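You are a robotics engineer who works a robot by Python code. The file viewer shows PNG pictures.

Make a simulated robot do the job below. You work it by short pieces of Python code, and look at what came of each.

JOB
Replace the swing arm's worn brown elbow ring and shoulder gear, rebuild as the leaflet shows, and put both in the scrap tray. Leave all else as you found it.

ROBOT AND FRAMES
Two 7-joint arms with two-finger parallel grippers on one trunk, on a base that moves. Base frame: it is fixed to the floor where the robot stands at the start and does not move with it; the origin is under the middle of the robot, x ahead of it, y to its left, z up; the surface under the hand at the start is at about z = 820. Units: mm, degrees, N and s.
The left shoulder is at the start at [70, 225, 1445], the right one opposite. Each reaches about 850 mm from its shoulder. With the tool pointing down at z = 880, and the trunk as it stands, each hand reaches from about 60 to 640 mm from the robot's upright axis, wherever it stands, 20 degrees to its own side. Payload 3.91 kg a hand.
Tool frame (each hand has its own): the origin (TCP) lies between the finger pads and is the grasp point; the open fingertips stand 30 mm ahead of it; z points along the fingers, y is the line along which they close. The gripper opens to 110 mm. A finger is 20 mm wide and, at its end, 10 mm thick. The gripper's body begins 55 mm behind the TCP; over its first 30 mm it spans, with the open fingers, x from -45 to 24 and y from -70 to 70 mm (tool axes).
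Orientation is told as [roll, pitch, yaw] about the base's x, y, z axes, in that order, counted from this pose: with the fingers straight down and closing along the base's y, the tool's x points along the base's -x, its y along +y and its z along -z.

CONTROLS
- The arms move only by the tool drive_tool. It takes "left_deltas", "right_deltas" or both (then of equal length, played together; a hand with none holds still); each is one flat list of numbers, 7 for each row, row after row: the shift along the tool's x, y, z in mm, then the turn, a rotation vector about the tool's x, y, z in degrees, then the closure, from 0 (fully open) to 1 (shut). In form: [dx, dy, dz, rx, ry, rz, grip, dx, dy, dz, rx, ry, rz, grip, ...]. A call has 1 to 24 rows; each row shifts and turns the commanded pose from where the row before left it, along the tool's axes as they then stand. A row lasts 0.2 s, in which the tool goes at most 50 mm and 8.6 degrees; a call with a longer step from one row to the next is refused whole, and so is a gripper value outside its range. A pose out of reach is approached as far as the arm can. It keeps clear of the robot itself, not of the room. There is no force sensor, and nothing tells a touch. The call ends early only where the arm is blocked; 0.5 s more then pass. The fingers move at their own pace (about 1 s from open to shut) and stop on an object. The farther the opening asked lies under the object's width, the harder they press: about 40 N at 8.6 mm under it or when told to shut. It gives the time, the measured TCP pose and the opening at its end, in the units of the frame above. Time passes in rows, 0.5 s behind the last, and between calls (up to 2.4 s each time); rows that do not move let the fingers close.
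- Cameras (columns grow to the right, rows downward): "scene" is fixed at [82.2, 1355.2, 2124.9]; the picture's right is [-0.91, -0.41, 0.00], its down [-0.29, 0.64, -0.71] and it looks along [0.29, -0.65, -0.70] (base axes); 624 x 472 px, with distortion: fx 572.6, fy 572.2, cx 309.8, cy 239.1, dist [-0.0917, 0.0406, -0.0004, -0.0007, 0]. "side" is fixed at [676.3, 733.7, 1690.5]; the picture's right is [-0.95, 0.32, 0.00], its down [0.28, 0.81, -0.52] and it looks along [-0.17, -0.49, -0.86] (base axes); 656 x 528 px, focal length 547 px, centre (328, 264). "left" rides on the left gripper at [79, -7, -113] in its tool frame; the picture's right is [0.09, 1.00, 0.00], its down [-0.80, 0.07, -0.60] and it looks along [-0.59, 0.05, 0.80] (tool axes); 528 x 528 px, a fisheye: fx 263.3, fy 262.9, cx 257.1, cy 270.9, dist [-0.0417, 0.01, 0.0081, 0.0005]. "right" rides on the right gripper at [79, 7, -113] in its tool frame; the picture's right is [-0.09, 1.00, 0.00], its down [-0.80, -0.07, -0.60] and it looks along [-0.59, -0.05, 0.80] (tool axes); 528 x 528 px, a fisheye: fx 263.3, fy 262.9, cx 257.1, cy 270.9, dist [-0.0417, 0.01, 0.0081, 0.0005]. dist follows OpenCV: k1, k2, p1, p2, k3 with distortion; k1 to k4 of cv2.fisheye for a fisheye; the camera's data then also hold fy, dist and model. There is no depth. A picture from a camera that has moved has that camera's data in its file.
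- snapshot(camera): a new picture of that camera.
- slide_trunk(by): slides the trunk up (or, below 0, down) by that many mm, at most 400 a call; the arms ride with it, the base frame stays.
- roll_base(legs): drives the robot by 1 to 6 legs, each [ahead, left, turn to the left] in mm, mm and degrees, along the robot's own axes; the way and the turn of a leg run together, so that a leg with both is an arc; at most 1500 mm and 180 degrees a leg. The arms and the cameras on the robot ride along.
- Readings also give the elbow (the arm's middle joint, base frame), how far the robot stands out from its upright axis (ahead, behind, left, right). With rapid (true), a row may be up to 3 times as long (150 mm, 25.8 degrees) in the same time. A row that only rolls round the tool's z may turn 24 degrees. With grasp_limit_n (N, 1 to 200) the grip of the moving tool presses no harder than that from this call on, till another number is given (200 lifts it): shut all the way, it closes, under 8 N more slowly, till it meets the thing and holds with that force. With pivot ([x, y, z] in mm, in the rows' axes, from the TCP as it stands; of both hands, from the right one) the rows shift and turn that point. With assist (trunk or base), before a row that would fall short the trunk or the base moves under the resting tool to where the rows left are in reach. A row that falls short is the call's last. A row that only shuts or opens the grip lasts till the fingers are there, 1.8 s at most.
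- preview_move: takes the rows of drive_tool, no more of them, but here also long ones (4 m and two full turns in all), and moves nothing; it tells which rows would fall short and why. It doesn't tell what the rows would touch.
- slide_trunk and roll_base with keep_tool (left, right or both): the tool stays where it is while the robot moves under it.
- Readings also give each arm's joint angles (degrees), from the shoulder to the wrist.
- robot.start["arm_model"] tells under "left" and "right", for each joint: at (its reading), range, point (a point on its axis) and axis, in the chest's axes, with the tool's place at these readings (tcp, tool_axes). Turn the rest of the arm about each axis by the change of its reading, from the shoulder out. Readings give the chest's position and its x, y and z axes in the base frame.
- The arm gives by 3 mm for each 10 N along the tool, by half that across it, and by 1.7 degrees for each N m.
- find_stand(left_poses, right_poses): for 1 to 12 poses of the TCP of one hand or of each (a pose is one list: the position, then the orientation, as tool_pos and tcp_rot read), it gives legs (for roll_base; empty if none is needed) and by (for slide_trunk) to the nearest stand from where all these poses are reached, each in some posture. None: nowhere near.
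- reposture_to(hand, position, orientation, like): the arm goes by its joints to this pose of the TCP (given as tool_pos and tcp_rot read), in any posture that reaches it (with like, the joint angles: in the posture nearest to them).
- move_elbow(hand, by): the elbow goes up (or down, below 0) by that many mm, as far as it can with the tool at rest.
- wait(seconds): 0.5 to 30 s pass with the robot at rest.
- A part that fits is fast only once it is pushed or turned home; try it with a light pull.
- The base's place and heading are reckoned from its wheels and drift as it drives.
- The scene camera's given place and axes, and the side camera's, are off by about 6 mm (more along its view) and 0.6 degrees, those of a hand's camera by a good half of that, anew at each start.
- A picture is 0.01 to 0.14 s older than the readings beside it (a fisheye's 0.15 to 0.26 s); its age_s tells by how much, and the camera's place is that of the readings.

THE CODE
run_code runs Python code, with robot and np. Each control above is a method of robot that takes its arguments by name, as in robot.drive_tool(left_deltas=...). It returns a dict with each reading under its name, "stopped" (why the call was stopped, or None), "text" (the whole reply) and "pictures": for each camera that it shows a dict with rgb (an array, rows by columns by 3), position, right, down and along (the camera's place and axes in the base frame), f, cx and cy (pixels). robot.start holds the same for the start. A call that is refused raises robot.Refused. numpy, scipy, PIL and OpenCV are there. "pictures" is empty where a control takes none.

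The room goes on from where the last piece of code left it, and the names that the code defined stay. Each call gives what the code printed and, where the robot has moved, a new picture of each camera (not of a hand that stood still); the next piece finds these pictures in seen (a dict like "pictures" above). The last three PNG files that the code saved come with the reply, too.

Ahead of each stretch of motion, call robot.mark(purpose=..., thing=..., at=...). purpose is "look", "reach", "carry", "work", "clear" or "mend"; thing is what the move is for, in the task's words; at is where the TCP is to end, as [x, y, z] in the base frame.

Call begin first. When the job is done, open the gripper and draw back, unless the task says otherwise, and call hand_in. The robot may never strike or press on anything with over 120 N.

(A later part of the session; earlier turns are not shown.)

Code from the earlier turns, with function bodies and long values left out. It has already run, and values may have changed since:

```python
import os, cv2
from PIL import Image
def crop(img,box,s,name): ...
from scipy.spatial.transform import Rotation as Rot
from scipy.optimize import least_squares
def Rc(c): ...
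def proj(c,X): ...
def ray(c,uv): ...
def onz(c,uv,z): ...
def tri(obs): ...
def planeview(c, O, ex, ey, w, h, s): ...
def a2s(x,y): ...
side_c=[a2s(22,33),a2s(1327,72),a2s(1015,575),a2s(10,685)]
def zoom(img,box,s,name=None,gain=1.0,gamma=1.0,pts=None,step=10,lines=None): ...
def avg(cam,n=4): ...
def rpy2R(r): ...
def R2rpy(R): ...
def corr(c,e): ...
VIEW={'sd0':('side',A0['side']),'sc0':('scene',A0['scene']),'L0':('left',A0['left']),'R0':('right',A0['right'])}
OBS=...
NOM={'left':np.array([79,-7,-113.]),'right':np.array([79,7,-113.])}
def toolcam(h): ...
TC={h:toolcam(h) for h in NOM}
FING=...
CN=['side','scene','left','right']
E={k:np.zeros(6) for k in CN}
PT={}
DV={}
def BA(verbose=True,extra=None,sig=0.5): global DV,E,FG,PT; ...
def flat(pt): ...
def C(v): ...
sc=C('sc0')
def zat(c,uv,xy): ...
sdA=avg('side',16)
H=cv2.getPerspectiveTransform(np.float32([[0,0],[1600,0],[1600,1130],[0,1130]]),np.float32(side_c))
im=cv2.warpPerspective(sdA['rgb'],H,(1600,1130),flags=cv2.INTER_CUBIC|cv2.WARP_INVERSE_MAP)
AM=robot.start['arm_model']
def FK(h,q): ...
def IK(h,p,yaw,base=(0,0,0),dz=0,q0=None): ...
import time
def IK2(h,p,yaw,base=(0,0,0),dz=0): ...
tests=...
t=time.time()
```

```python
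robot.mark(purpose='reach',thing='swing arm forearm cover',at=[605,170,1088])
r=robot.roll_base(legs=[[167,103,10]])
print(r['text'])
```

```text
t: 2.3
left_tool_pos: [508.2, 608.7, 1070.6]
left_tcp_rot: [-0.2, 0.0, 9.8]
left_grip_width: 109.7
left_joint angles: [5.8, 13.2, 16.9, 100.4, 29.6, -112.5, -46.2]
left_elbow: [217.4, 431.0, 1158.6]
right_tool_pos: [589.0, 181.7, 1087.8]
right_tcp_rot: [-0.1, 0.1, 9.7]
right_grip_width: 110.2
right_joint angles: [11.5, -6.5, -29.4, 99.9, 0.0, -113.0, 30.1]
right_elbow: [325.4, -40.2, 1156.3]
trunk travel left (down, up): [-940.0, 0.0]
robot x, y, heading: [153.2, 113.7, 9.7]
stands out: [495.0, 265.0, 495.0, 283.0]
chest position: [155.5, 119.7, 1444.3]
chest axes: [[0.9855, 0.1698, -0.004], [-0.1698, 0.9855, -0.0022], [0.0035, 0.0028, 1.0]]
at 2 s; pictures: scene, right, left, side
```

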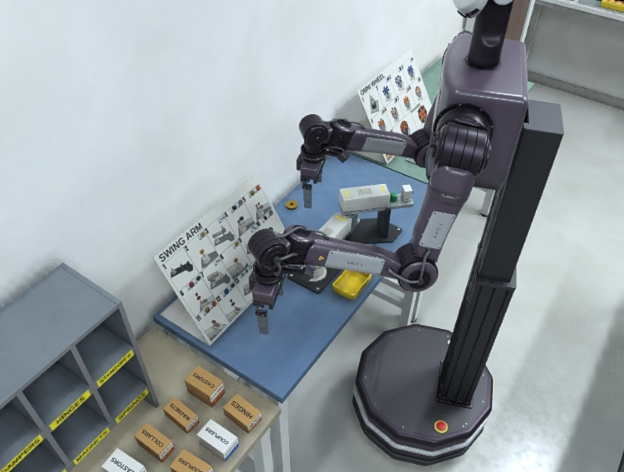

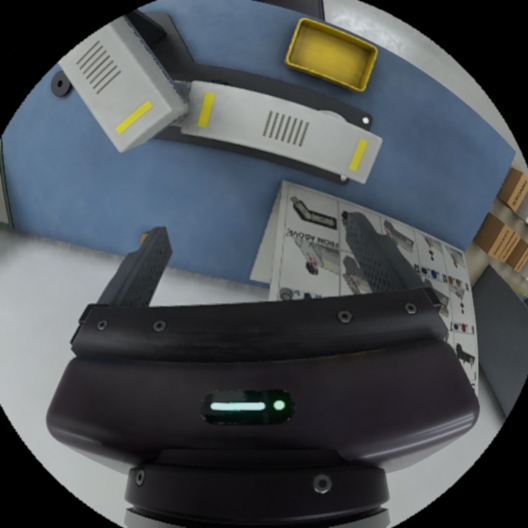

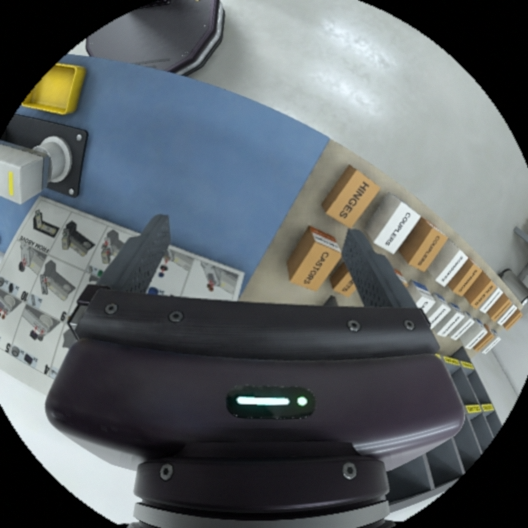

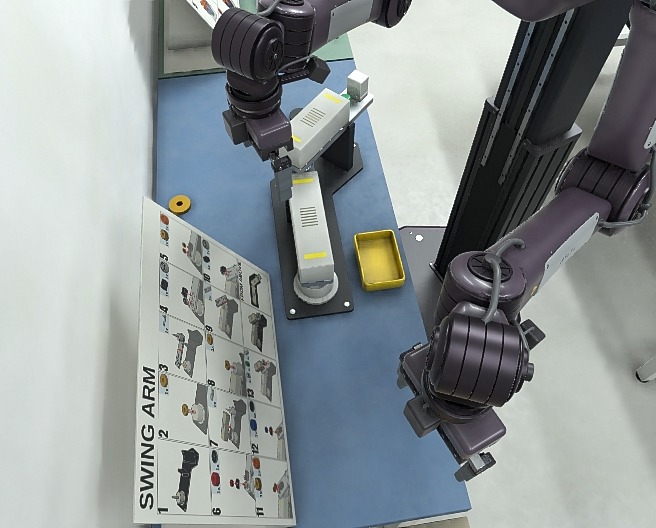

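```python
R1=avg('right'); L1=avg('left'); last=r
for h,c in (('right',R1),('left',L1)):
    R=rpy2R(r[h+'_tcp_rot']); p=np.array(r[h+'_tool_pos']); print(h,R.T@(c['position']-p), np.round((Rc(c)@R)*1000))
VIEW['R1']=('right',R1); VIEW['L1']=('left',L1)
pr=lambda v: proj(C(v),[PT[n] for n in OBS])
zoom(R1,(40,20,230,170),6,'a.png',pts=pr('R1'),gamma=.8)
zoom(R1,(230,70,400,200),7,'b.png',pts=pr('R1'),gamma=.8)
zoom(L1,(0,55,110,215),7,'c.png',pts=pr('L1'),gamma=.8)
for n,u in zip(OBS,pr('R1')): print(n,u,end='; ')
```

```text
right [  77.2    7.5 -114.6] [[ -86.  996.   -0.]
 [-801.  -70. -594.]
 [-592.  -51.  804.]]
left [  79.    -6.5 -114. ] [[  87.  996.   -2.]
 [-803.   69. -592.]
 [-589.   54.  806.]]
screwA [365.4 121.4]; screwB [343.3 178.4]; screwD [128.7  20.8]; us_n [364.1 141.9]; us_f [352.4 171.9]; ue_n [211.8  96. ]; ue_f [203.7 129.7]; uv1 [270.9 113.4]; uv2 [310.6 125.4]; uv3 [302.5 149.2]; uv4 [263.4 137.6]; ft_f [56.4 42.8]; ft_n [83.9 11.4]; fe_f [120.2 135.8]; fe_n [153.  106.6]; fv1 [79.3 68.3]; fv2 [101.8  45.2]; fv3 [99.6 97.5]; b1 [32.5 -2.6]; b2 [ 54.9 -29.6]; b3 [ 43.7 -44.6]; b4 [ 22.  -18.3]; green [69.   6.3]; ring [152.5 244.3]; inner [197.  65.];
at 2 s; pictures: a.png, b.png, c.png
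```

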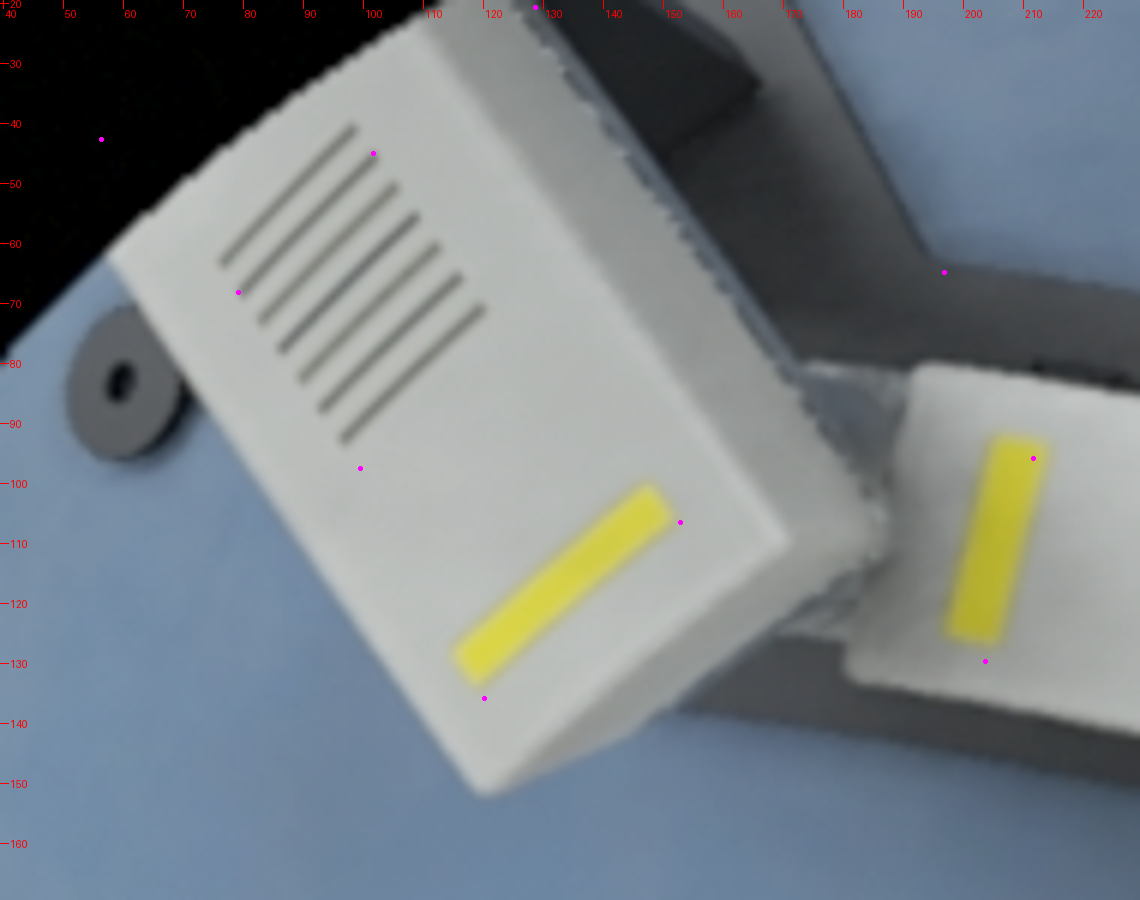

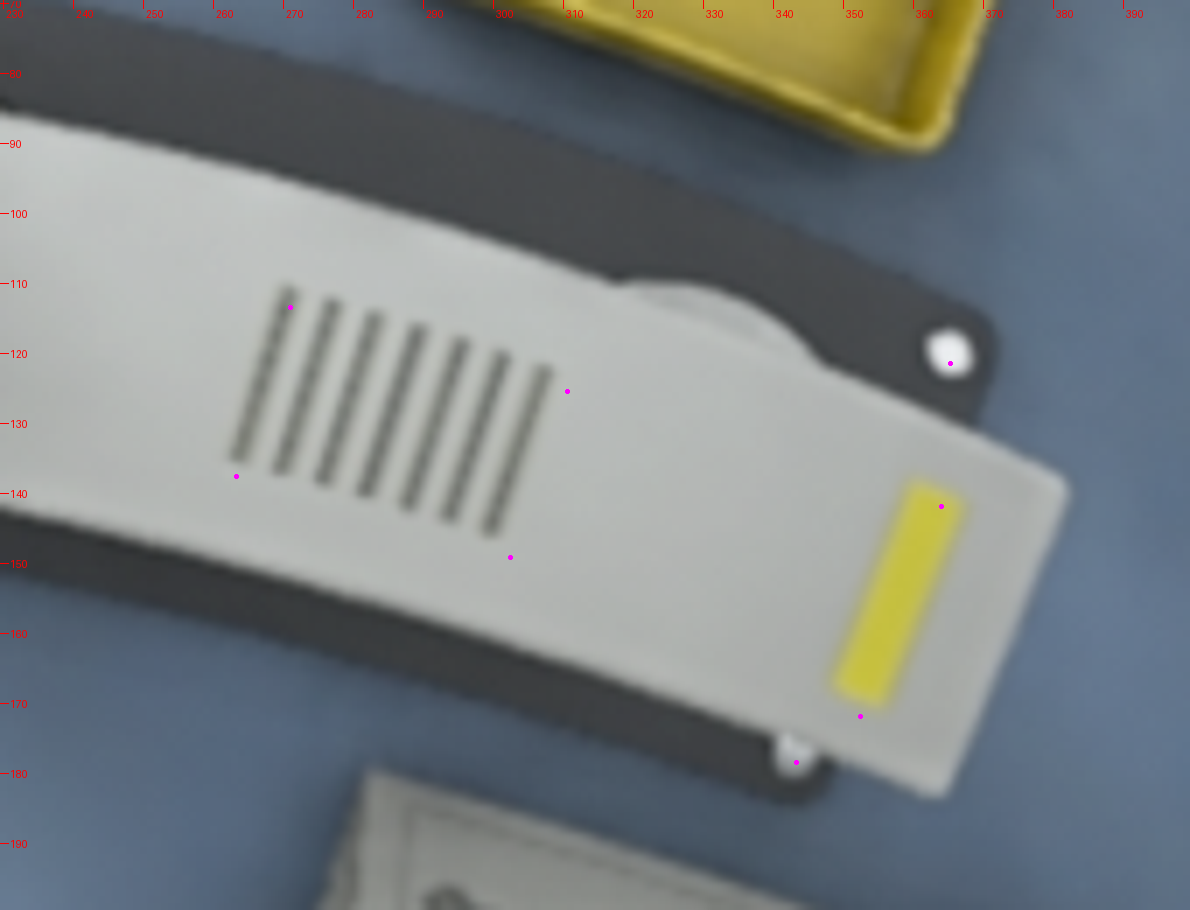

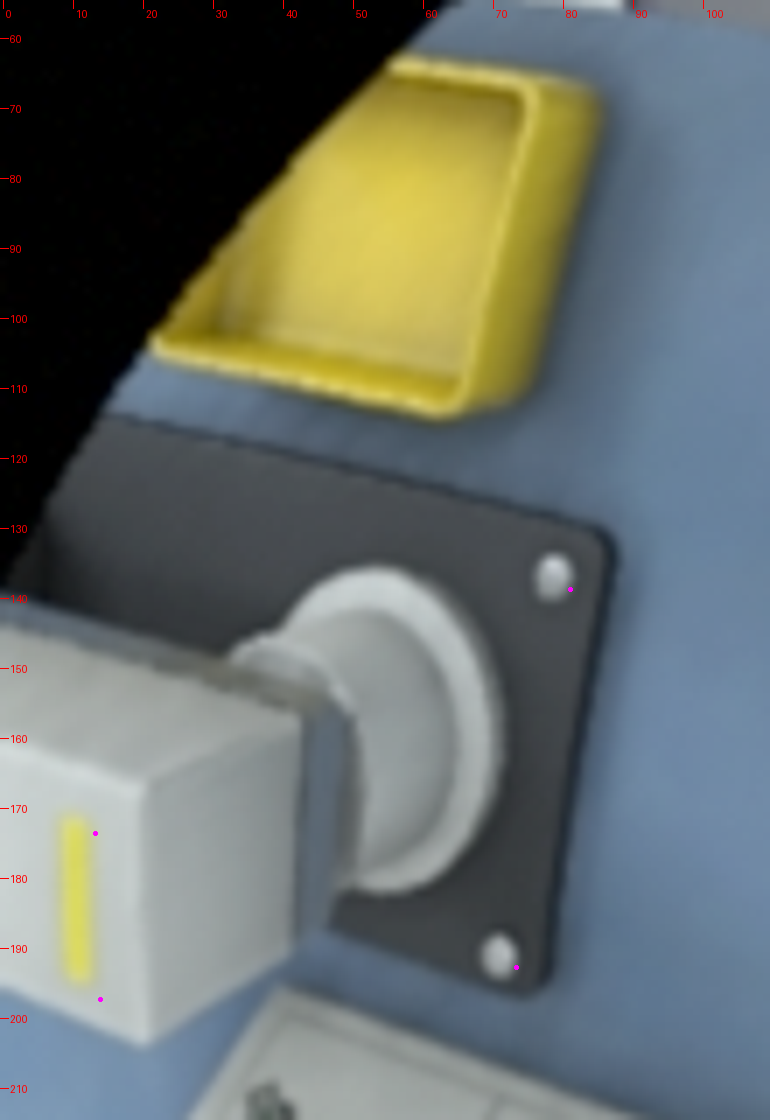

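```python
def zp(box,s): return lambda X,Y:(box[0]+X/s-.5,box[1]+Y/s-.5)
def add(v,d):
    for n,uv in d.items(): OBS.setdefault(n,{})[v]=tuple(uv)
a=zp((40,20),6); b=zp((230,70),7); c_=zp((0,55),7)
add('R1',{'fv1':a(221,266),'fv2':a(356,127),'fv3':a(341,443),'fe_f':a(464,669),'fe_n':a(662,499),'ue_n':a(1021,438),'ue_f':a(971,641),
 'us_n':b(938,487),'us_f':b(857,699),'screwA':b(950,353),'screwB':b(796,756),'inner':a(934,262),
 'uv1n':b(290,287),'uv2n':b(546,365),'uv3n':b(489,537),'uv4n':b(237,462),'gear':a(121,383),'fc1':a(484,799),'fc2':a(793,543),'uc1':b(941,802),'uc2':b(1074,484)})
add('L1',{'screwA':c_(553,577),'screwB':c_(499,956),'us_n':c_(74,817),'us_f':c_(81,983),'uc1':c_(143,1048),'uc2':c_(144,785)})
add('sd0',{'uv1n':(314.5,206.6),'uv2n':(317.6,223.9),'uv3n':(301.6,226),'uv4n':(299.6,208.5),'fc1':(274.25,135.25),'fc2':(300.1,149.75),'uc1':(299.75,268.5),'uc2':(333.25,263.9)})
add('R0',{'gear':(169.3,173),'uc2':(474.5,239.3)})
OLD={'L0','R0','sd0','sc0'}; DR=np.zeros(3)
def drift(c,d):
    Rz=Rot.from_euler('z',d[2],degrees=True).as_matrix(); o=np.array([500,100,0.]); k=dict(c)
    k['position']=Rz@(c['position']-o)+o+np.array([d[0],d[1],0])
    for n in('right','down','along'): k[n]=Rz@c[n]
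    return k
FG=np.zeros(3)
def BA(verbose=True,extra=None,sig=0.5):
    global E,PT,DV,FG,DR
    names=[n for n in OBS if len(OBS[n])>1]; hv=[v for v in VIEW if VIEW[v][0] in NOM]
    for n in names:
        if n not in PT: PT[n]=tri([(C(v),uv) for v,uv in OBS[n].items()])[0]
    x0=np.concatenate([E[k] for k in CN]+[FG,DR]+[DV.get(v,np.zeros(6)) for v in hv]+[PT[n] for n in names])
    def un(x):
        e={k:x[6*i:6*i+6] for i,k in enumerate(CN)}; fg=x[24:27]; dr=x[27:30]
        dv={v:x[30+6*i:36+6*i] for i,v in enumerate(hv)}; o=30+6*len(hv)
        return e,fg,dr,dv,{n:x[o+3*i:o+3*i+3] for i,n in enumerate(names)}
    byv={v:[n for n in names if v in OBS[n]] for v in VIEW}
    def res(x,det=False):
        e,fg,dr,dv,pt=un(x); r=[]; D={}
        for v,ns in byv.items():
            if not ns: continue
            c=corr(VIEW[v][1],e[VIEW[v][0]]+dv.get(v,0))
            if v in OLD or VIEW[v][0] not in NOM: c=drift(c,dr)
            d=proj(c,[pt[n] for n in ns])-np.array([OBS[n][v] for n in ns]); r.append(d.ravel()/sig); D[v]=dict(zip(ns,d))
        tc={h:corr(TC[h],e[h]) for h in NOM}
        for h,w,(fx,s),uv in FING:
            d=proj(tc[h],[fx*(1+fg[2]/10),s*(w/2+fg[0]),30+fg[1]])[0]-uv; r.append(d/0.7); D[(h,w,fx,s)]=d
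        for k in CN:
            s=np.array([4,4,8,.45,.45,.45]) if k in('side','scene') else np.array([2,2,4,.3,.3,.3])
            r.append(e[k]/s)
        for v in hv: r.append(dv[v]/np.array([.7,.7,.7,.12,.12,.12]))
        r.append(fg/np.array([1,1,.5])); r.append(dr/np.array([4,4,.5]))
        if extra: r.append(np.array(extra(pt)))
        return D if det else np.concatenate(r)
    s=least_squares(res,x0,loss='soft_l1',f_scale=2,x_scale='jac',max_nfev=15)
    E,FG,DR,DV,PT2=un(s.x); PT.update(PT2)
    if verbose:
        print('cost',s.cost,'drift',DR,'fg',FG)
        for k in CN: print(k,np.array2string(E[k],precision=2))
        D=res(s.x,True)
        for v,d in D.items():
            if isinstance(d,dict): print(v,'rms %.2f'%np.sqrt(np.mean(np.array(list(d.values()))**2)),{n:np.round(q,1).tolist() for n,q in d.items() if np.abs(q).max()>1},DV.get(v,''))
            elif np.abs(d).max()>.7: print(v,d)
def C(v):
    c=corr(VIEW[v][1],E[VIEW[v][0]]+DV.get(v,0))
    return drift(c,DR) if (v in OLD or VIEW[v][0] not in NOM) else c
GROUPS=[['us_n','us_f','ue_n','ue_f','uv1','uv2','uv3','uv4','uv1n','uv2n','uv3n','uv4n'],['ft_f','ft_n','fe_f','fe_n','fv1','fv2','fv3'],['b1','b2','b3','b4'],['screwA','screwB','screwD']]
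def flat(pt):
    r=[]
    for g in GROUPS:
        z=np.array([pt[n][2] for n in g]); r+=list((z-z.mean())/0.2)
    return r
BA(extra=flat)
for n in PT: print(n,PT[n],end='; ')
```

```text
cost 26.838374484638933 drift [-3.4 -2.1 -0.2] fg [ 1.   0.1 -0.5]
side [ 1.46 -0.91 -0.67  0.19  0.51 -0.05]
scene [ 1.23 -0.17 -2.6  -0.32 -0.32  0.09]
left [-0.19  1.3   2.93  0.06  0.1  -0.1 ]
right [-0.14  2.02  5.96  0.11 -0.16  0.29]
sd0 rms 0.27 {} 
sc0 rms 0.27 {} 
L0 rms 0.23 {} [-0.3  0.4 -0.5  0.   0.1 -0. ]
R0 rms 0.16 {} [ 0.2  0.  -0.2  0.  -0.1 -0. ]
R1 rms 0.13 {} [-0.2 -0.5  0.4 -0.1  0.   0. ]
L1 rms 0.18 {} [ 0.2  0.1  0.3  0.  -0.1  0. ]
screwA [509.5 327.9 829.1]; screwB [604.4 310.8 829.2]; screwD [369.4 -18.3 829.2]; us_n [532.6 284.1 940.7]; us_f [567.6 278.2 940.7]; ue_n [504.8 130.3 940.6]; ue_f [539.8 124.1 940.7]; uv1 [519.7 187.3 940.6]; uv2 [526.7 226.5 940.7]; uv3 [552.6 221.7 940.7]; uv4 [545.2 182.5 940.7]; ft_f [ 439.6    3.5 1006.5]; ft_n [ 419.1   31.6 1006.5]; fe_f [ 533.8   68.2 1006.5]; fe_n [ 513.4   97.3 1006.5]; fv1 [ 469.3   29.  1006.5]; fv2 [ 454.2   50.8 1006.5]; fv3 [ 499.1   49.5 1006.5]; b1 [382.9 -33.4 999.5]; b2 [365.5  -7.7 999.5]; b3 [345.6 -21.8 999.5]; b4 [362.2 -47.5 999.5]; green [396.4  -4.7 981.1]; ring [747.5   9.2 826.1]; inner [453.5  85.8 822.2]; uv1n [519.9 188.7 940.7]; uv2n [526.2 224.4 940.7]; uv3n [552.7 219.8 940.7]; uv4n [545.8 184.1 940.7]; gear [ 449.3 -145.9  825.7]; fc1 [ 551.8   70.9 1007.3]; fc2 [ 520.4  114.3 1005.2]; uc1 [580.6 296.1 940. ]; uc2 [526.4 306.2 939.6];
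at 2 s; pictures: none, as the robot has not moved
```

```python
CMD={'right':np.array([589.8,182.1,1088.6,-0.1,0.1,9.7]),'left':np.array([508.3,608.9,1071.1,-0.15,0.05,9.8])}
GR={'right':0.,'left':0.}; LOG=[]
def W(p,yaw=None,w=None,v=45,r=25,tilt=(0,0)): return dict(p=p,yaw=yaw,w=w,v=v,r=r,tilt=tilt)
def plan(h,wps,acc=16):
    pts=[CMD[h].copy()]; g=GR[h]; gs=[]
    for w in wps:
        q=pts[-1].copy()
        for i in range(3):
            if w['p'][i] is not None: q[i]=w['p'][i]
        q[3:5]=w['tilt']
        if w['yaw'] is not None: q[5]=w['yaw']
        if w['w'] is not None: g=float(np.clip(1-w['w']/110,0,1))
        pts.append(q); gs.append(g)
    L=lambda d:max(np.linalg.norm(d[:3]),np.linalg.norm(d[3:])*5.6,1e-6)
    D=[pts[0]];V=[wps[0]['v']];G=[gs[0]]; cur=pts[0]
    for i,w in enumerate(wps):
        a,b=pts[i],pts[i+1]; l=L(b-a)
        if i<len(wps)-1:
            l2=L(pts[i+2]-b); r=min(w['r'],l*(0.9 if i==0 else .5),l2*(0.9 if i==len(wps)-2 else .5))
            e=b-(b-a)*r/l; f=b+(pts[i+2]-b)*r/l2
        else: e=b; r=0
        n=int(L(e-cur)/0.5)+1
        for t in np.linspace(0,1,n+1)[1:]: D.append(cur+(e-cur)*t); V.append(w['v']); G.append(gs[i])
        cur=e
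        if r>0:
            for t in np.linspace(0,1,int(4*r)+2)[1:]:
                k=i if t<.5 else i+1
                D.append((1-t)**2*e+2*t*(1-t)*b+t*t*f); V.append(min(wps[k]['v'],max(12,1.3*r))); G.append(gs[k])
            cur=f
    D=np.array(D); V=np.array(V,float); ds=np.array([L(d) for d in np.diff(D,axis=0)])
    V[0]=min(V[0],3);V[-1]=min(V[-1],3)
    for i in range(len(ds)): V[i+1]=min(V[i+1],np.sqrt(V[i]**2+2*acc*ds[i]))
    for i in range(len(ds)-1,-1,-1): V[i]=min(V[i],np.sqrt(V[i+1]**2+2*acc*ds[i]))
    T=np.concatenate([[0],np.cumsum(2*ds/(V[1:]+V[:-1]))]); N=max(1,int(np.ceil(T[-1]-1e-6)))
    ts=np.linspace(0,T[-1],N+1)[1:]
    Q=np.stack([np.interp(ts,T,D[:,k]) for k in range(6)],1)
    return [(q,G[min(np.searchsorted(T,t),len(G)-1)]) for q,t in zip(Q,ts)]
def torows(h,seq):
    rows=[]; a=CMD[h]
    for q,g in seq:
        Ra=rpy2R(a[3:]); rows+=list(Ra.T@(q[:3]-a[:3]))+list(np.degrees(Rot.from_matrix(Ra.T@rpy2R(q[3:])).as_rotvec()))+[g]; a=q
    return [float(x) for x in rows]
def report(r,hs):
    for h in hs:
        m=np.array(list(r[h+'_tool_pos'])+list(r[h+'_tcp_rot'])); d=m-CMD[h]; d[5]=(d[5]+180)%360-180
        LOG.append((r['t'],h,CMD[h].copy(),d,r[h+'_grip_width'],r[h+'_joint angles']))
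        print(h,'t',r['t'],'cmd',CMD[h],'err',d,'w',r[h+'_grip_width'],'q',np.round(r[h+'_joint angles']),'chest z',r['chest position'][2])
def run(seqs,**kw):
    global last
    n=max(len(s) for s in seqs.values())
    for h,s in seqs.items(): seqs[h]=s+[s[-1]]*(n-len(s))
    k=int(np.ceil(n/24)); m=int(np.ceil(n/k))
    for i in range(0,n,m):
        a={h+'_deltas':torows(h,s[i:i+m]) for h,s in seqs.items()}
        r=robot.drive_tool(**a,**kw); last=r
        for h,s in seqs.items(): CMD[h]=s[i:i+m][-1][0].copy(); GR[h]=s[i:i+m][-1][1]
        if r['stopped']:
            print('STOPPED',r['text']); report(r,seqs); raise RuntimeError('stopped')
    report(r,seqs); return r
def go(h,*wps,**kw): return run({h:plan(h,list(wps))},**kw)
def grip(h,w,**kw): return run({h:[(CMD[h].copy(),float(np.clip(1-w/110,0,1)))]},**kw)
def pv(h,*wps):
    s=plan(h,list(wps)); print(len(s),'rows',robot.preview_move(**{h+'_deltas':torows(h,s[:24])})['text'])
FCEN=np.array([476.5,50.15]); FY=34.7
w=[W([FCEN[0],FCEN[1],1052],FY,w=84)]
pv('right',*w)
robot.mark(purpose='reach',thing='forearm cover',at=[476.5,50.2,993])
r=go('right',*w); print(r['text'])
```

```text
7 rows right hand would fall short: row 2, 3, 4, 5, 6, 7 (row 2: the arm would meet the robot's body; short by 23.0 mm and 3.0 degrees; another posture of the arm reaches the last pose; with assist the robot looks for a place from which the rows are in reach)
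STOPPED t: 3.8
left_tool_pos: [506.9, 607.6, 1071.5]
left_tcp_rot: [-0.2, 0.0, 9.8]
left_grip_width: 109.7
left_joint angles: [5.8, 13.2, 16.9, 100.3, 29.6, -112.5, -46.2]
left_elbow: [213.1, 427.3, 1158.4]
right_tool_pos: [582.9, 175.2, 1087.0]
right_tcp_rot: [-0.2, 0.1, 11.1]
right_grip_width: 84.2
right_joint angles: [10.1, -5.9, -29.3, 101.5, -0.6, -113.2, 29.0]
right_elbow: [318.8, -42.5, 1155.8]
right hand out of reach, approached as far as the arm can: row 2 (row 2: the arm would meet the robot's body; short by 23.0 mm and 3.0 degrees)
right joints allow a turn about the tool's z of: [160.0, 0.0]
trunk travel left (down, up): [-940.0, 0.0]
robot x, y, heading: [153.1, 113.6, 9.7]
stands out: [488.0, 265.0, 494.0, 283.0]
chest position: [154.7, 117.3, 1444.7]
chest axes: [[0.9855, 0.1697, -0.0031], [-0.1697, 0.9855, -0.0014], [0.0028, 0.0019, 1.0]]
stopped in row 3 (right hand): the arm was blocked (arm near the robot's body); the commanded pose is now the measured one
right t 3.8 cmd [ 476.5   50.2 1052.     0.     0.    34.7] err [106.4 125.   35.   -0.2   0.1 -23.6] w 84.2 q [  10.   -6.  -29.  102.   -1. -113.   29.] chest z 1444.7
Traceback (most recent call last):
  File "code14", line 69, in <module>
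    r=go('right',*w); print(r['text'])
  File "code14", line 61, in go
    def go(h,*wps,**kw): return run({h:plan(h,list(wps))},**kw)
                                ~~~^^^^^^^^^^^^^^^^^^^^^^^^^^^^
  File "code14", line 59, in run
    print('STOPPED',r['text']); report(r,seqs); raise RuntimeError('stopped')
                                                ^^^^^^^^^^^^^^^^^^^^^^^^^^^^^
RuntimeError: stopped
at 4 s; pictures: scene, right, side
```

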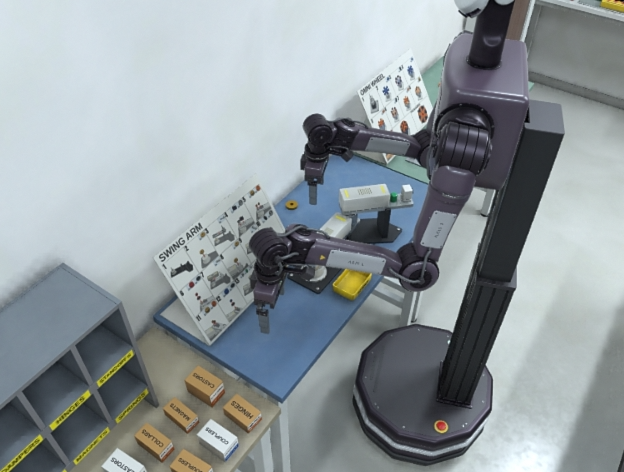

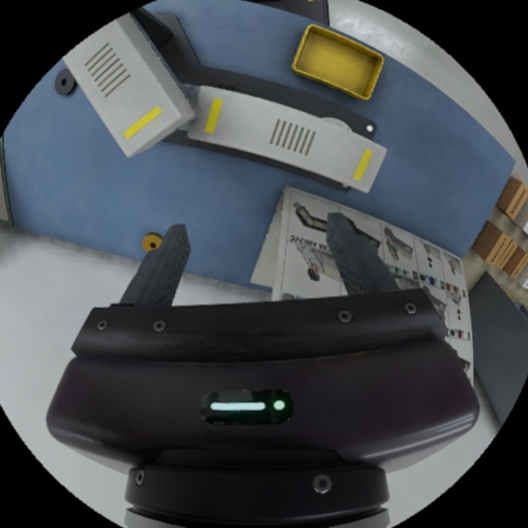

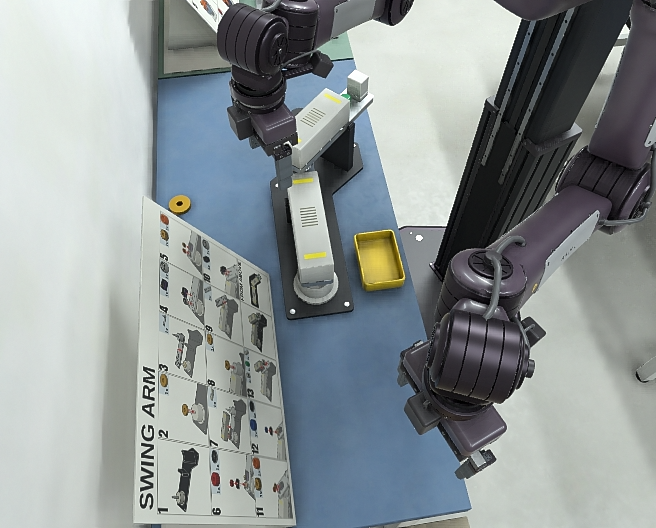

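```python
BASE=(153.2,113.7,9.7)
def chest(r): return np.array(r['chest position']),np.array(r['chest axes']).T
Cp=np.array([155.2,118.2,1444.8]); Rb=Rot.from_euler('z',9.75,degrees=True).as_matrix()@Rot.from_euler('xy',[-.1,.19],degrees=True).as_matrix()
print(Rb.T.round(4).tolist())
def FKw(h,q):
    a,R,pts=FK(h,q); return Cp+Rb@a,Rb@R,[Cp+Rb@p for p in pts]
print(FKw('right',last['right_joint angles'])[0],FKw('left',last['left_joint angles'])[0])
def IKe(h,p,yaw,ez,q0):
    rg=np.array(AM[h]['range']); Rt=rpy2R([0,0,yaw])
    def f(q):
        a,R,pts=FKw(h,q)
        return np.concatenate([a-p,np.degrees(Rot.from_matrix(R@Rt.T).as_rotvec())*3,[0.05*(pts[3][2]-ez)]])
    s=least_squares(f,np.array(q0,float),bounds=(rg[:,0],rg[:,1])); return np.linalg.norm(s.fun[:6]),s.x,FKw(h,s.x)[2][3]
for z in (1060,990):
  for ez in (1180,1220,1260,1300):
    print(z,ez,IKe('right',np.array([476.5,50.2,z]),34.7,ez,[0,40,-45,120,-40,-95,40]))
e,q1,_=IKe('right',np.array([476.5,50.2,1060]),34.7,1250,[0,40,-45,120,-40,-95,40]); q0=np.array(last['right_joint angles'])
for t in np.linspace(0,1,7):
    a,R,_=FKw('right',q0+(q1-q0)*t); print(a,R2rpy(R))
```

```text
[[0.9856, 0.1693, -0.0033], [-0.1694, 0.9856, -0.0017], [0.003, 0.0023, 1.0]]
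[ 580.5  173.1 1088.6] [ 505.1  604.5 1072.7]
1060 1180 (np.float64(2.913590936276768e-13), array([   4. ,   30.5,  -53.9,  125.7,   60.4, -114.1,  -25.9]), array([ 311.7, -226. , 1180. ]))
1060 1220 (np.float64(0.1899333696924131), array([   6.6,   31.7,  -56.9,  125.3,   64.4, -115. ,  -27.3]), array([ 323.1, -229. , 1184.1]))
1060 1260 (np.float64(0.40001177231115825), array([   6.8,   31.8,  -57.2,  125.3,   64.8, -115. ,  -27.4]), array([ 324. , -229.4, 1184.5]))
1060 1300 (np.float64(0.6109941626944935), array([   7.1,   32. ,  -57.5,  125.3,   65.1, -115. ,  -27.4]), array([ 325. , -229.8, 1185. ]))
990 1180 (np.float64(0.025131751619551397), array([-21.1,   9. , -22.1, 119.1,  -0.1, -96.2,  -1.1]), array([ 176.3, -148.7, 1160.8]))
990 1220 (np.float64(0.07762742157067185), array([-21.1,   9. , -22.1, 119.1,  -0.1, -96.2,  -1.1]), array([ 176.2, -148.7, 1160.9]))
990 1260 (np.float64(0.13021792991853678), array([-21.1,   9. , -22.1, 119.1,  -0.1, -96.2,  -1.1]), array([ 176.1, -148.8, 1160.9]))
990 1300 (np.float64(0.18290437954662667), array([-21.1,   9. , -22.1, 119.1,  -0.1, -96.2,  -1.1]), array([ 176.1, -148.8, 1160.9]))
[ 580.5  173.1 1088.6] [-0.1 -0.  11.1]
[ 572.1  152.4 1085.6] [-1.3 -0.8 14.2]
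[ 559.6  132.8 1081.7] [-2.1 -1.2 17.8]
[ 543.3  113.5 1076.7] [-2.3 -1.3 21.8]
[ 523.8   93.6 1071. ] [-2.1 -1.2 26. ]
[ 501.3   72.7 1065.2] [-1.3 -0.7 30.4]
[ 476.4   50.2 1059.9] [-0.  -0.1 34.7]
at 4 s; pictures: none, as the robot has not moved
```

```python
CMD['right']=np.array([582.6,175.0,1087.5,-0.15,0.1,11.1]); GR['right']=1-84/110
def pvl(h,poses):
    seq=[(np.array([p[0],p[1],p[2],0,0,p[3]] if len(p)==4 else p,float),GR[h]) for p in poses]
    return robot.preview_move(**{h+'_deltas':torows(h,seq)})['text']
x,y=FCEN
print(pvl('right',[(583,175,980,11),(x,y,980,34.7)]+[(x,y,z,34.7) for z in range(990,1100,10)]))
print(pvl('right',[(583,175,980,11),(517,80,980,34.7)]+[(517,80,z,34.7) for z in range(990,1100,10)]))
for yw in (-20,-10,0,10,20,34.7):
    print(yw,pvl('right',[(583,175,1050,11),(x,y,1050,min(yw,0)),(x,y,1050,yw)]))
print(pvl('right',[(583,175,1060,11),(x,y,1060,-30),(x,y,1060,-145.3)]))
print('L',pvl('left',[(500,300,1060,34.7),(x,y,1060,34.7),(x,y,990,34.7)]))
```

```text
right hand would fall short: row 4, 5, 6, 7, 8, 9, 10, 11, 12, 13 (row 4: the arm would meet the robot's body; short by 5.0 mm and 0.0 degrees; another posture of the arm reaches the last pose; with assist the robot looks for a place from which the rows are in reach)
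right hand would fall short: row 3, 4, 5, 6, 7, 8, 9, 10, 11, 12, 13 (row 3: the arm would meet the robot's body; short by 8.0 mm and 0.0 degrees; another posture of the arm reaches the last pose; with assist the robot looks for a place from which the rows are in reach)
-20 every row is in reach
-10 every row is in reach
0 every row is in reach
10 every row is in reach
20 right hand would fall short: row 3 (row 3: the arm would meet the robot's body; short by 0.0 mm and 11.0 degrees; another posture of the arm reaches the last pose; with assist the robot looks for a place from which the rows are in reach)
34.7 right hand would fall short: row 3 (row 3: the arm would meet the robot's body; short by 0.0 mm and 26.0 degrees; another posture of the arm reaches the last pose; with assist the robot looks for a place from which the rows are in reach)
every row is in reach
L left hand would fall short: row 1, 2, 3 (row 1: the arm would meet the robot's body; short by 308.0 mm and 24.0 degrees; the last pose is in reach with the trunk moved by -300.0 mm; with assist the robot looks for a place from which the rows are in reach)
at 4 s; pictures: scene, side
```

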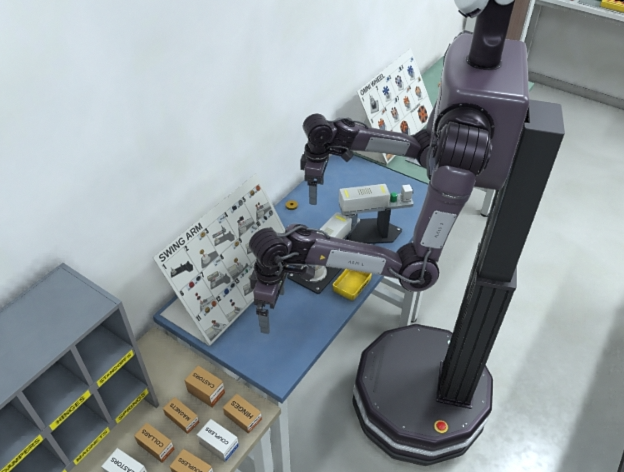

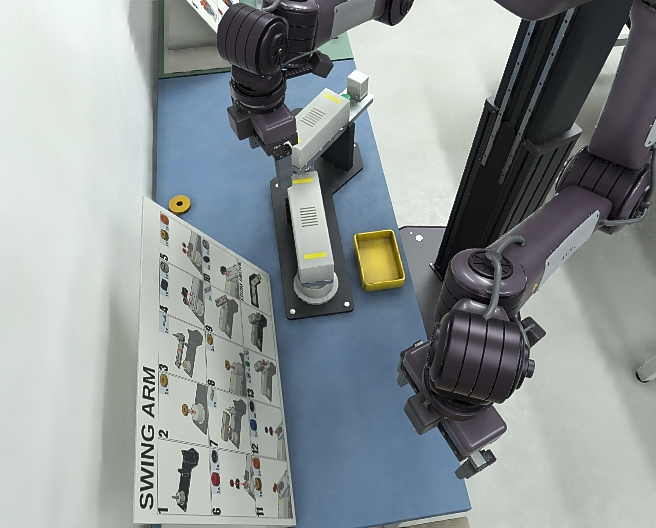

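```python
def check(h,seq):
    s=seq
    if len(s)>24:
        idx=np.unique(np.round(np.linspace(0,len(s)-1,24)).astype(int)); s=[s[i] for i in idx]
    t=robot.preview_move(**{h+'_deltas':torows(h,s)})['text']
    if 'every row is in reach' not in t: raise RuntimeError('preview: '+t)
def go(h,*wps,**kw):
    s=plan(h,list(wps)); check(h,s); return run({h:s},**kw)
def go2(L,R,**kw):
    s={'left':plan('left',L),'right':plan('right',R)}
    for h in s: check(h,s[h])
    return run(s,**kw)
FY=-145.3
print(pvl('right',[(x,y,1060,-30),(x,y,1060,FY),(x,y,990,FY),(x,y,1075,FY),(514,78,1050,FY),(514,78,975,FY),(514,78,1060,FY),(560,-200,1060,FY),(560,-200,850,FY)]))
robot.mark(purpose='reach',thing='forearm cover',at=[476.5,50.2,993])
r=go('right',W([FCEN[0],FCEN[1],1055],FY,w=84)); print(r['text'])
```

```text
right hand would fall short: row 9 (row 9: the arm would meet the robot's body; short by 18.0 mm and 0.0 degrees; another posture of the arm reaches the last pose; with assist the robot looks for a place from which the rows are in reach)
right t 8.6 cmd [ 476.5   50.2 1055.     0.     0.  -145.3] err [ 0.3 -0.4 -1.4  0.   0.2 -0.2] w 84.2 q [  -3.   27.  -47.  126.   51. -111.  157.] chest z 1444.7
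t: 8.6
left_tool_pos: [507.0, 607.2, 1071.6]
left_tcp_rot: [-0.2, 0.0, 9.8]
left_grip_width: 109.7
left_joint angles: [6.0, 13.2, 17.0, 100.0, 29.5, -112.4, -46.2]
left_elbow: [213.1, 427.3, 1158.4]
right_tool_pos: [476.8, 49.8, 1053.6]
right_tcp_rot: [0.0, 0.2, -145.5]
right_grip_width: 84.2
right_joint angles: [-3.2, 27.4, -46.6, 126.4, 50.8, -110.7, 157.1]
right_elbow: [278.6, -216.3, 1172.0]
right joints allow a turn about the tool's z of: [20.0, -140.0]
trunk travel left (down, up): [-940.0, 0.0]
robot x, y, heading: [153.1, 113.6, 9.7]
stands out: [488.0, 265.0, 494.0, 425.0]
chest position: [154.5, 116.9, 1444.7]
chest axes: [[0.9855, 0.1697, -0.0026], [-0.1697, 0.9855, -0.0007], [0.0024, 0.0011, 1.0]]
at 9 s; pictures: scene, right, side
```

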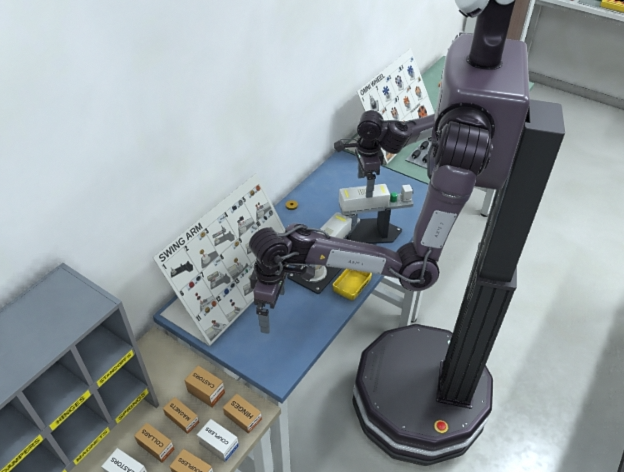

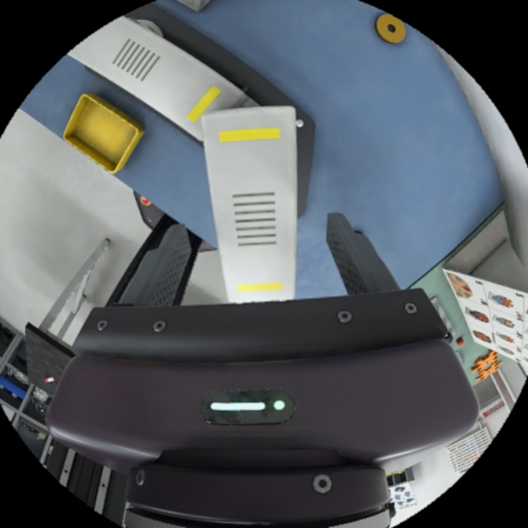

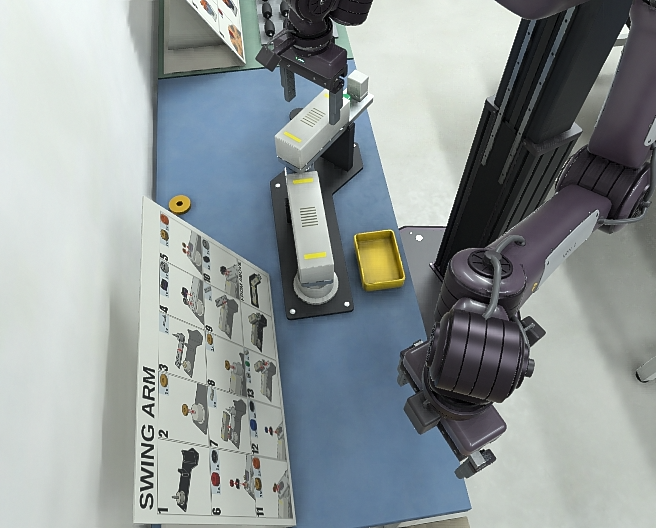

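```python
def newview(name,h,n=4):
    c=avg(h,n); VIEW[name]=(h,c); VCMD[name]=CMD[h].copy()
    R=rpy2R(CMD[h][3:]); print(name,'cam in cmd frame',R.T@(c['position']-CMD[h][:3])-NOM[h], np.degrees(Rot.from_matrix((Rc(c)@R)@Rc(TC[h]).T).as_rotvec()).round(2))
    return c
VCMD={}
R2=newview('R2','right')
pr=lambda v: proj(C(v),[PT[n] for n in PT])
zoom(R2,(165,80,350,310),5,'a.png',pts=pr('R2'),gamma=.9)
zoom(R2,(100,0,230,135),7,'b.png',pts=pr('R2'),gamma=.9)
zoom(R2,(365,5,420,55),14,'c.png',pts=pr('R2'),gamma=.9)
```

```text
R2 cam in cmd frame [-1.1  2.1  2. ] [-0.1  0.3 -0.1]
at 9 s; pictures: a.png, b.png, c.png
```

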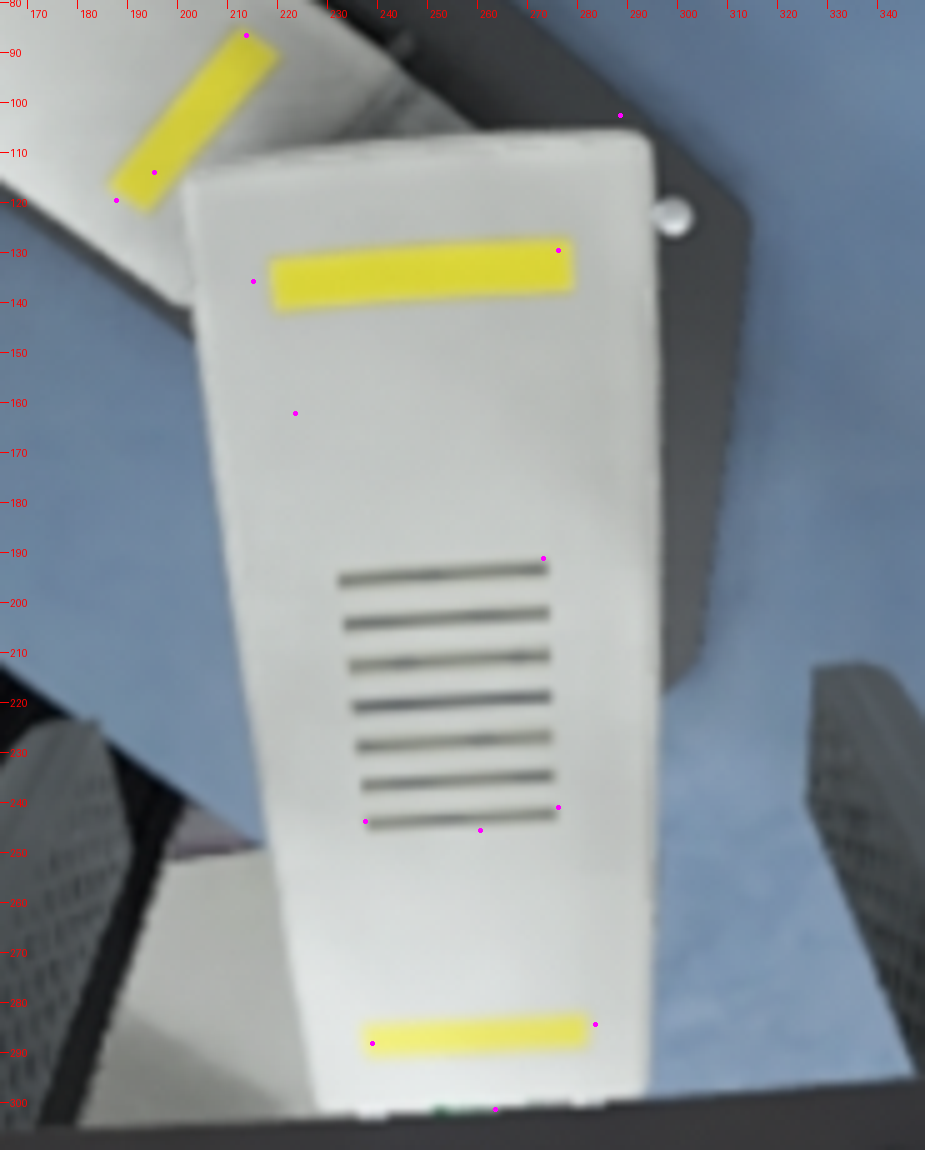

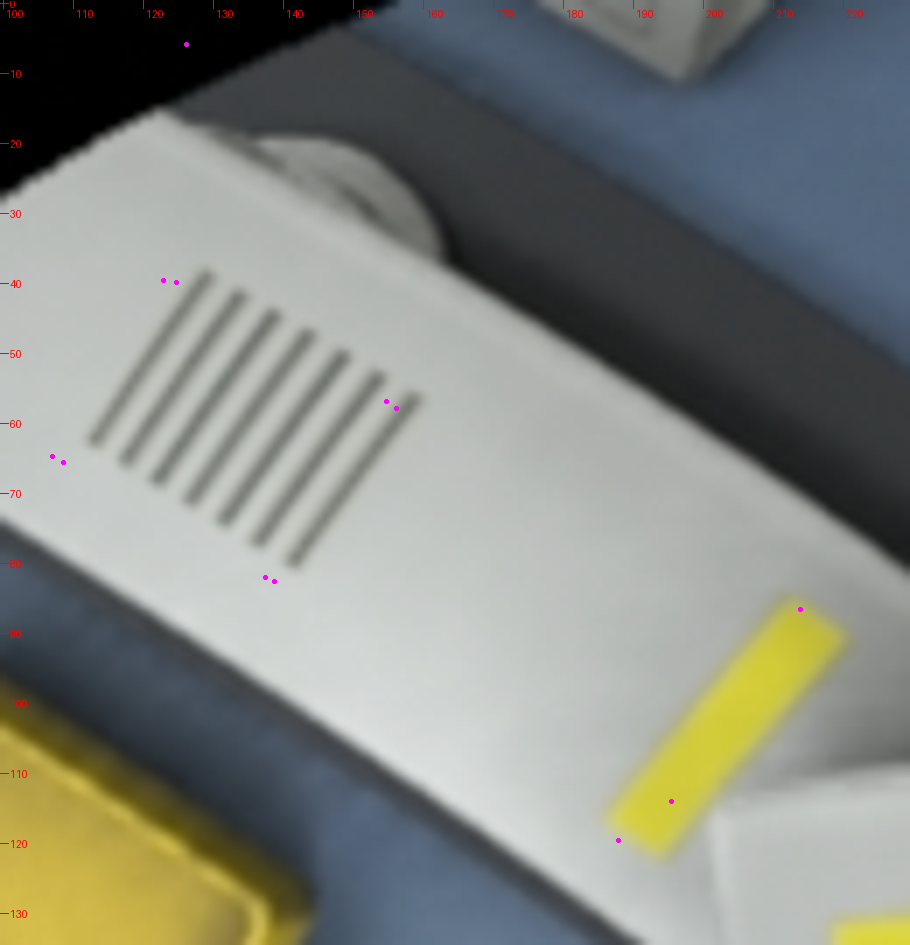

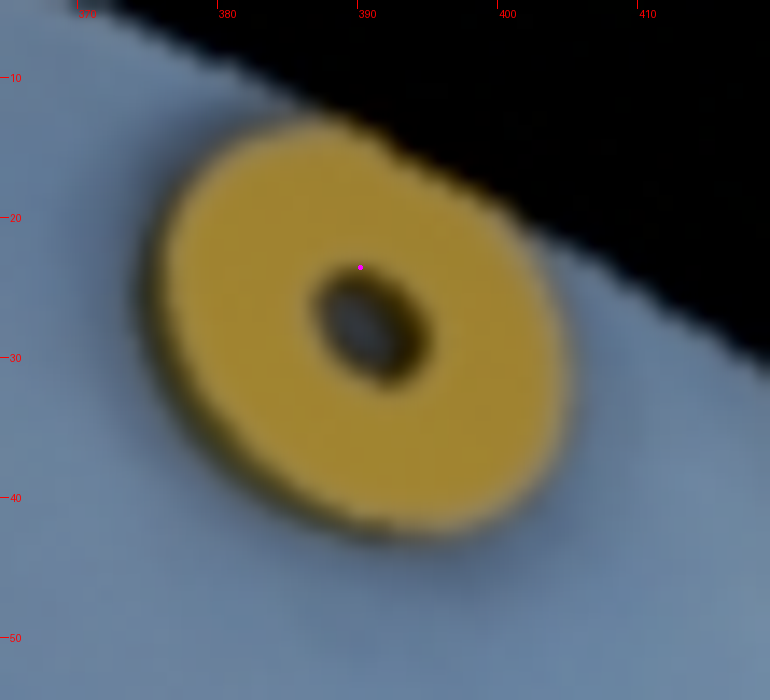

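```python
a=zp((165,80),5); b=zp((100,0),7); c_=zp((365,5),14)
add('R2',{'fe_n':a(272,286),'fe_f':a(573,264),'fv3':a(549,569),'fv1':a(556,815),'fv2':a(366,825),'ft_n':a(363,1041),'ft_f':a(589,1029),'screwC':a(673,216),
 'ue_n':b(634,839),'ue_f':b(822,615),'uv1n':b(290,567),'uv2n':b(91,446),'uv3n':b(210,271),'uv4n':b(417,394),'ring':c_(370,327)})
add('sd0',{'screwC':(277.25,184.9)})
FING+=[('right',84,(10,-1),a(97,719)),('right',84,(-10,-1),a(134,850)),('right',84,(10,1),a(813,666)),('right',84,(-10,1),a(806,801))]
GROUPS[3].append('screwC')
BA(extra=flat)
for n in PT: print(n,PT[n],end='; ')
fc=(PT['ft_f']+PT['ft_n']+PT['fe_f']+PT['fe_n'])/4; d=PT['fe_f']+PT['fe_n']-PT['ft_f']-PT['ft_n']; print('\n',fc,np.degrees(np.arctan2(d[1],d[0])))
def toolpose(v):
    h=VIEW[v][0]; c=C(v); t=corr(TC[h],E[h]); R=Rc(c).T@Rc(t); return c['position']-R@t['position'],R
p,R=toolpose('R2'); print('tool by vision',p,R2rpy(R),'cover in tool',R.T@(fc-p))
```

```text
cost 51.88328435710525 drift [-4.1 -3.  -0.6] fg [ 1.   0.2 -0.5]
side [-1.33 -0.87 -1.28  0.22  0.31  0.1 ]
scene [ 0.86 -0.61 -3.55 -0.27 -0.33  0.18]
left [-0.33  1.46  2.94 -0.01  0.04 -0.08]
right [-0.38  2.32  5.62  0.08 -0.26  0.33]
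sd0 rms 0.30 {} 
sc0 rms 0.26 {} 
L0 rms 0.24 {} [-0.1  0.3 -0.5 -0.   0.1 -0. ]
R0 rms 0.19 {} [ 0.1 -0.1  0.   0.  -0.   0. ]
R1 rms 0.19 {} [-0.6 -0.8  0.6 -0.   0.3 -0.2]
L1 rms 0.19 {} [ 0.1  0.2  0.4  0.  -0.1  0. ]
R2 rms 0.22 {} [-0.4  0.2 -0.6 -0.  -0.2  0.7]
('right', 84, -10, 1) [0.3 0.7]
screwA [510.  327.5 828.6]; screwB [604.9 310.  828.6]; screwD [367.7 -17.9 828.7]; us_n [533.1 283.5 940.1]; us_f [568.2 277.5 940.1]; ue_n [504.5 129.7 940. ]; ue_f [539.5 123.2 940.1]; uv1 [519.7 186.7 940. ]; uv2 [526.9 225.8 940.1]; uv3 [552.8 220.9 940.1]; uv4 [545.2 181.6 940.1]; ft_f [ 438.3    2.9 1005.9]; ft_n [ 418.1   31.6 1005.9]; fe_f [ 533.2   67.  1005.9]; fe_n [ 513.1   96.1 1005.8]; fv1 [ 468.2   28.2 1005.9]; fv2 [ 453.3   50.1 1005.9]; fv3 [ 498.2   48.5 1005.9]; b1 [381.3 -33.8 998.8]; b2 [364.   -7.9 998.8]; b3 [343.9 -22.  998.8]; b4 [360.4 -47.9 998.8]; green [395.   -5.1 980.2]; ring [744.8   9.1 825.9]; inner [452.7  85.1 821. ]; uv1n [520.1 188.1 940.1]; uv2n [526.7 223.8 940.1]; uv3n [553.1 218.9 940.1]; uv4n [546.1 183.2 940.1]; gear [ 447.4 -147.4  824.2]; fc1 [ 551.4   69.7 1006.7]; fc2 [ 520.1  113.4 1004.5]; uc1 [581.3 295.3 939.5]; uc2 [527.  305.6 939.2]; screwC [549.2  32.  828.7]; 
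 [ 475.7   49.4 1005.9] 34.093989997921206
tool by vision [ 476.9   48.5 1053.4] [  -0.4    0.2 -144.8] cover in tool [-0.6 -1.1 47.6]
at 9 s; pictures: none, as the robot has not moved
```

```python
FY=-146.2; FCV=np.array([475.5,50.6,994.5])
r=go('right',W(FCV,FY,v=25))
G0=newview('R3','right')
r=grip('right',0)
G1=newview('R4','right')
zoom(G0,(130,0,400,310),3.5,'a.png',gamma=.9); zoom(G1,(130,0,400,310),3.5,'b.png',gamma=.9)
```

```text
right t 9.7 cmd [ 475.5   50.6  994.5    0.     0.  -146.2] err [ 2.5  0.8 -1.2 -0.1 -0.1  0.3] w 84.2 q [  -9.   20.  -43.  117.   54. -100.  148.] chest z 1444.7
R3 cam in cmd frame [0.8 0.6 0.8] [ 0.1 -0.   0.4]
right t 11.0 cmd [ 475.5   50.6  994.5    0.     0.  -146.2] err [ 1.4 -0.1 -0.7  0.  -0.2  0.4] w 55.7 q [  -9.   21.  -43.  117.   54. -100.  148.] chest z 1444.7
R4 cam in cmd frame [ 0.6  0.9 -0.5] [ 0.2 -0.1  0.3]
at 11 s; pictures: scene, right, side, a.png, b.png
```

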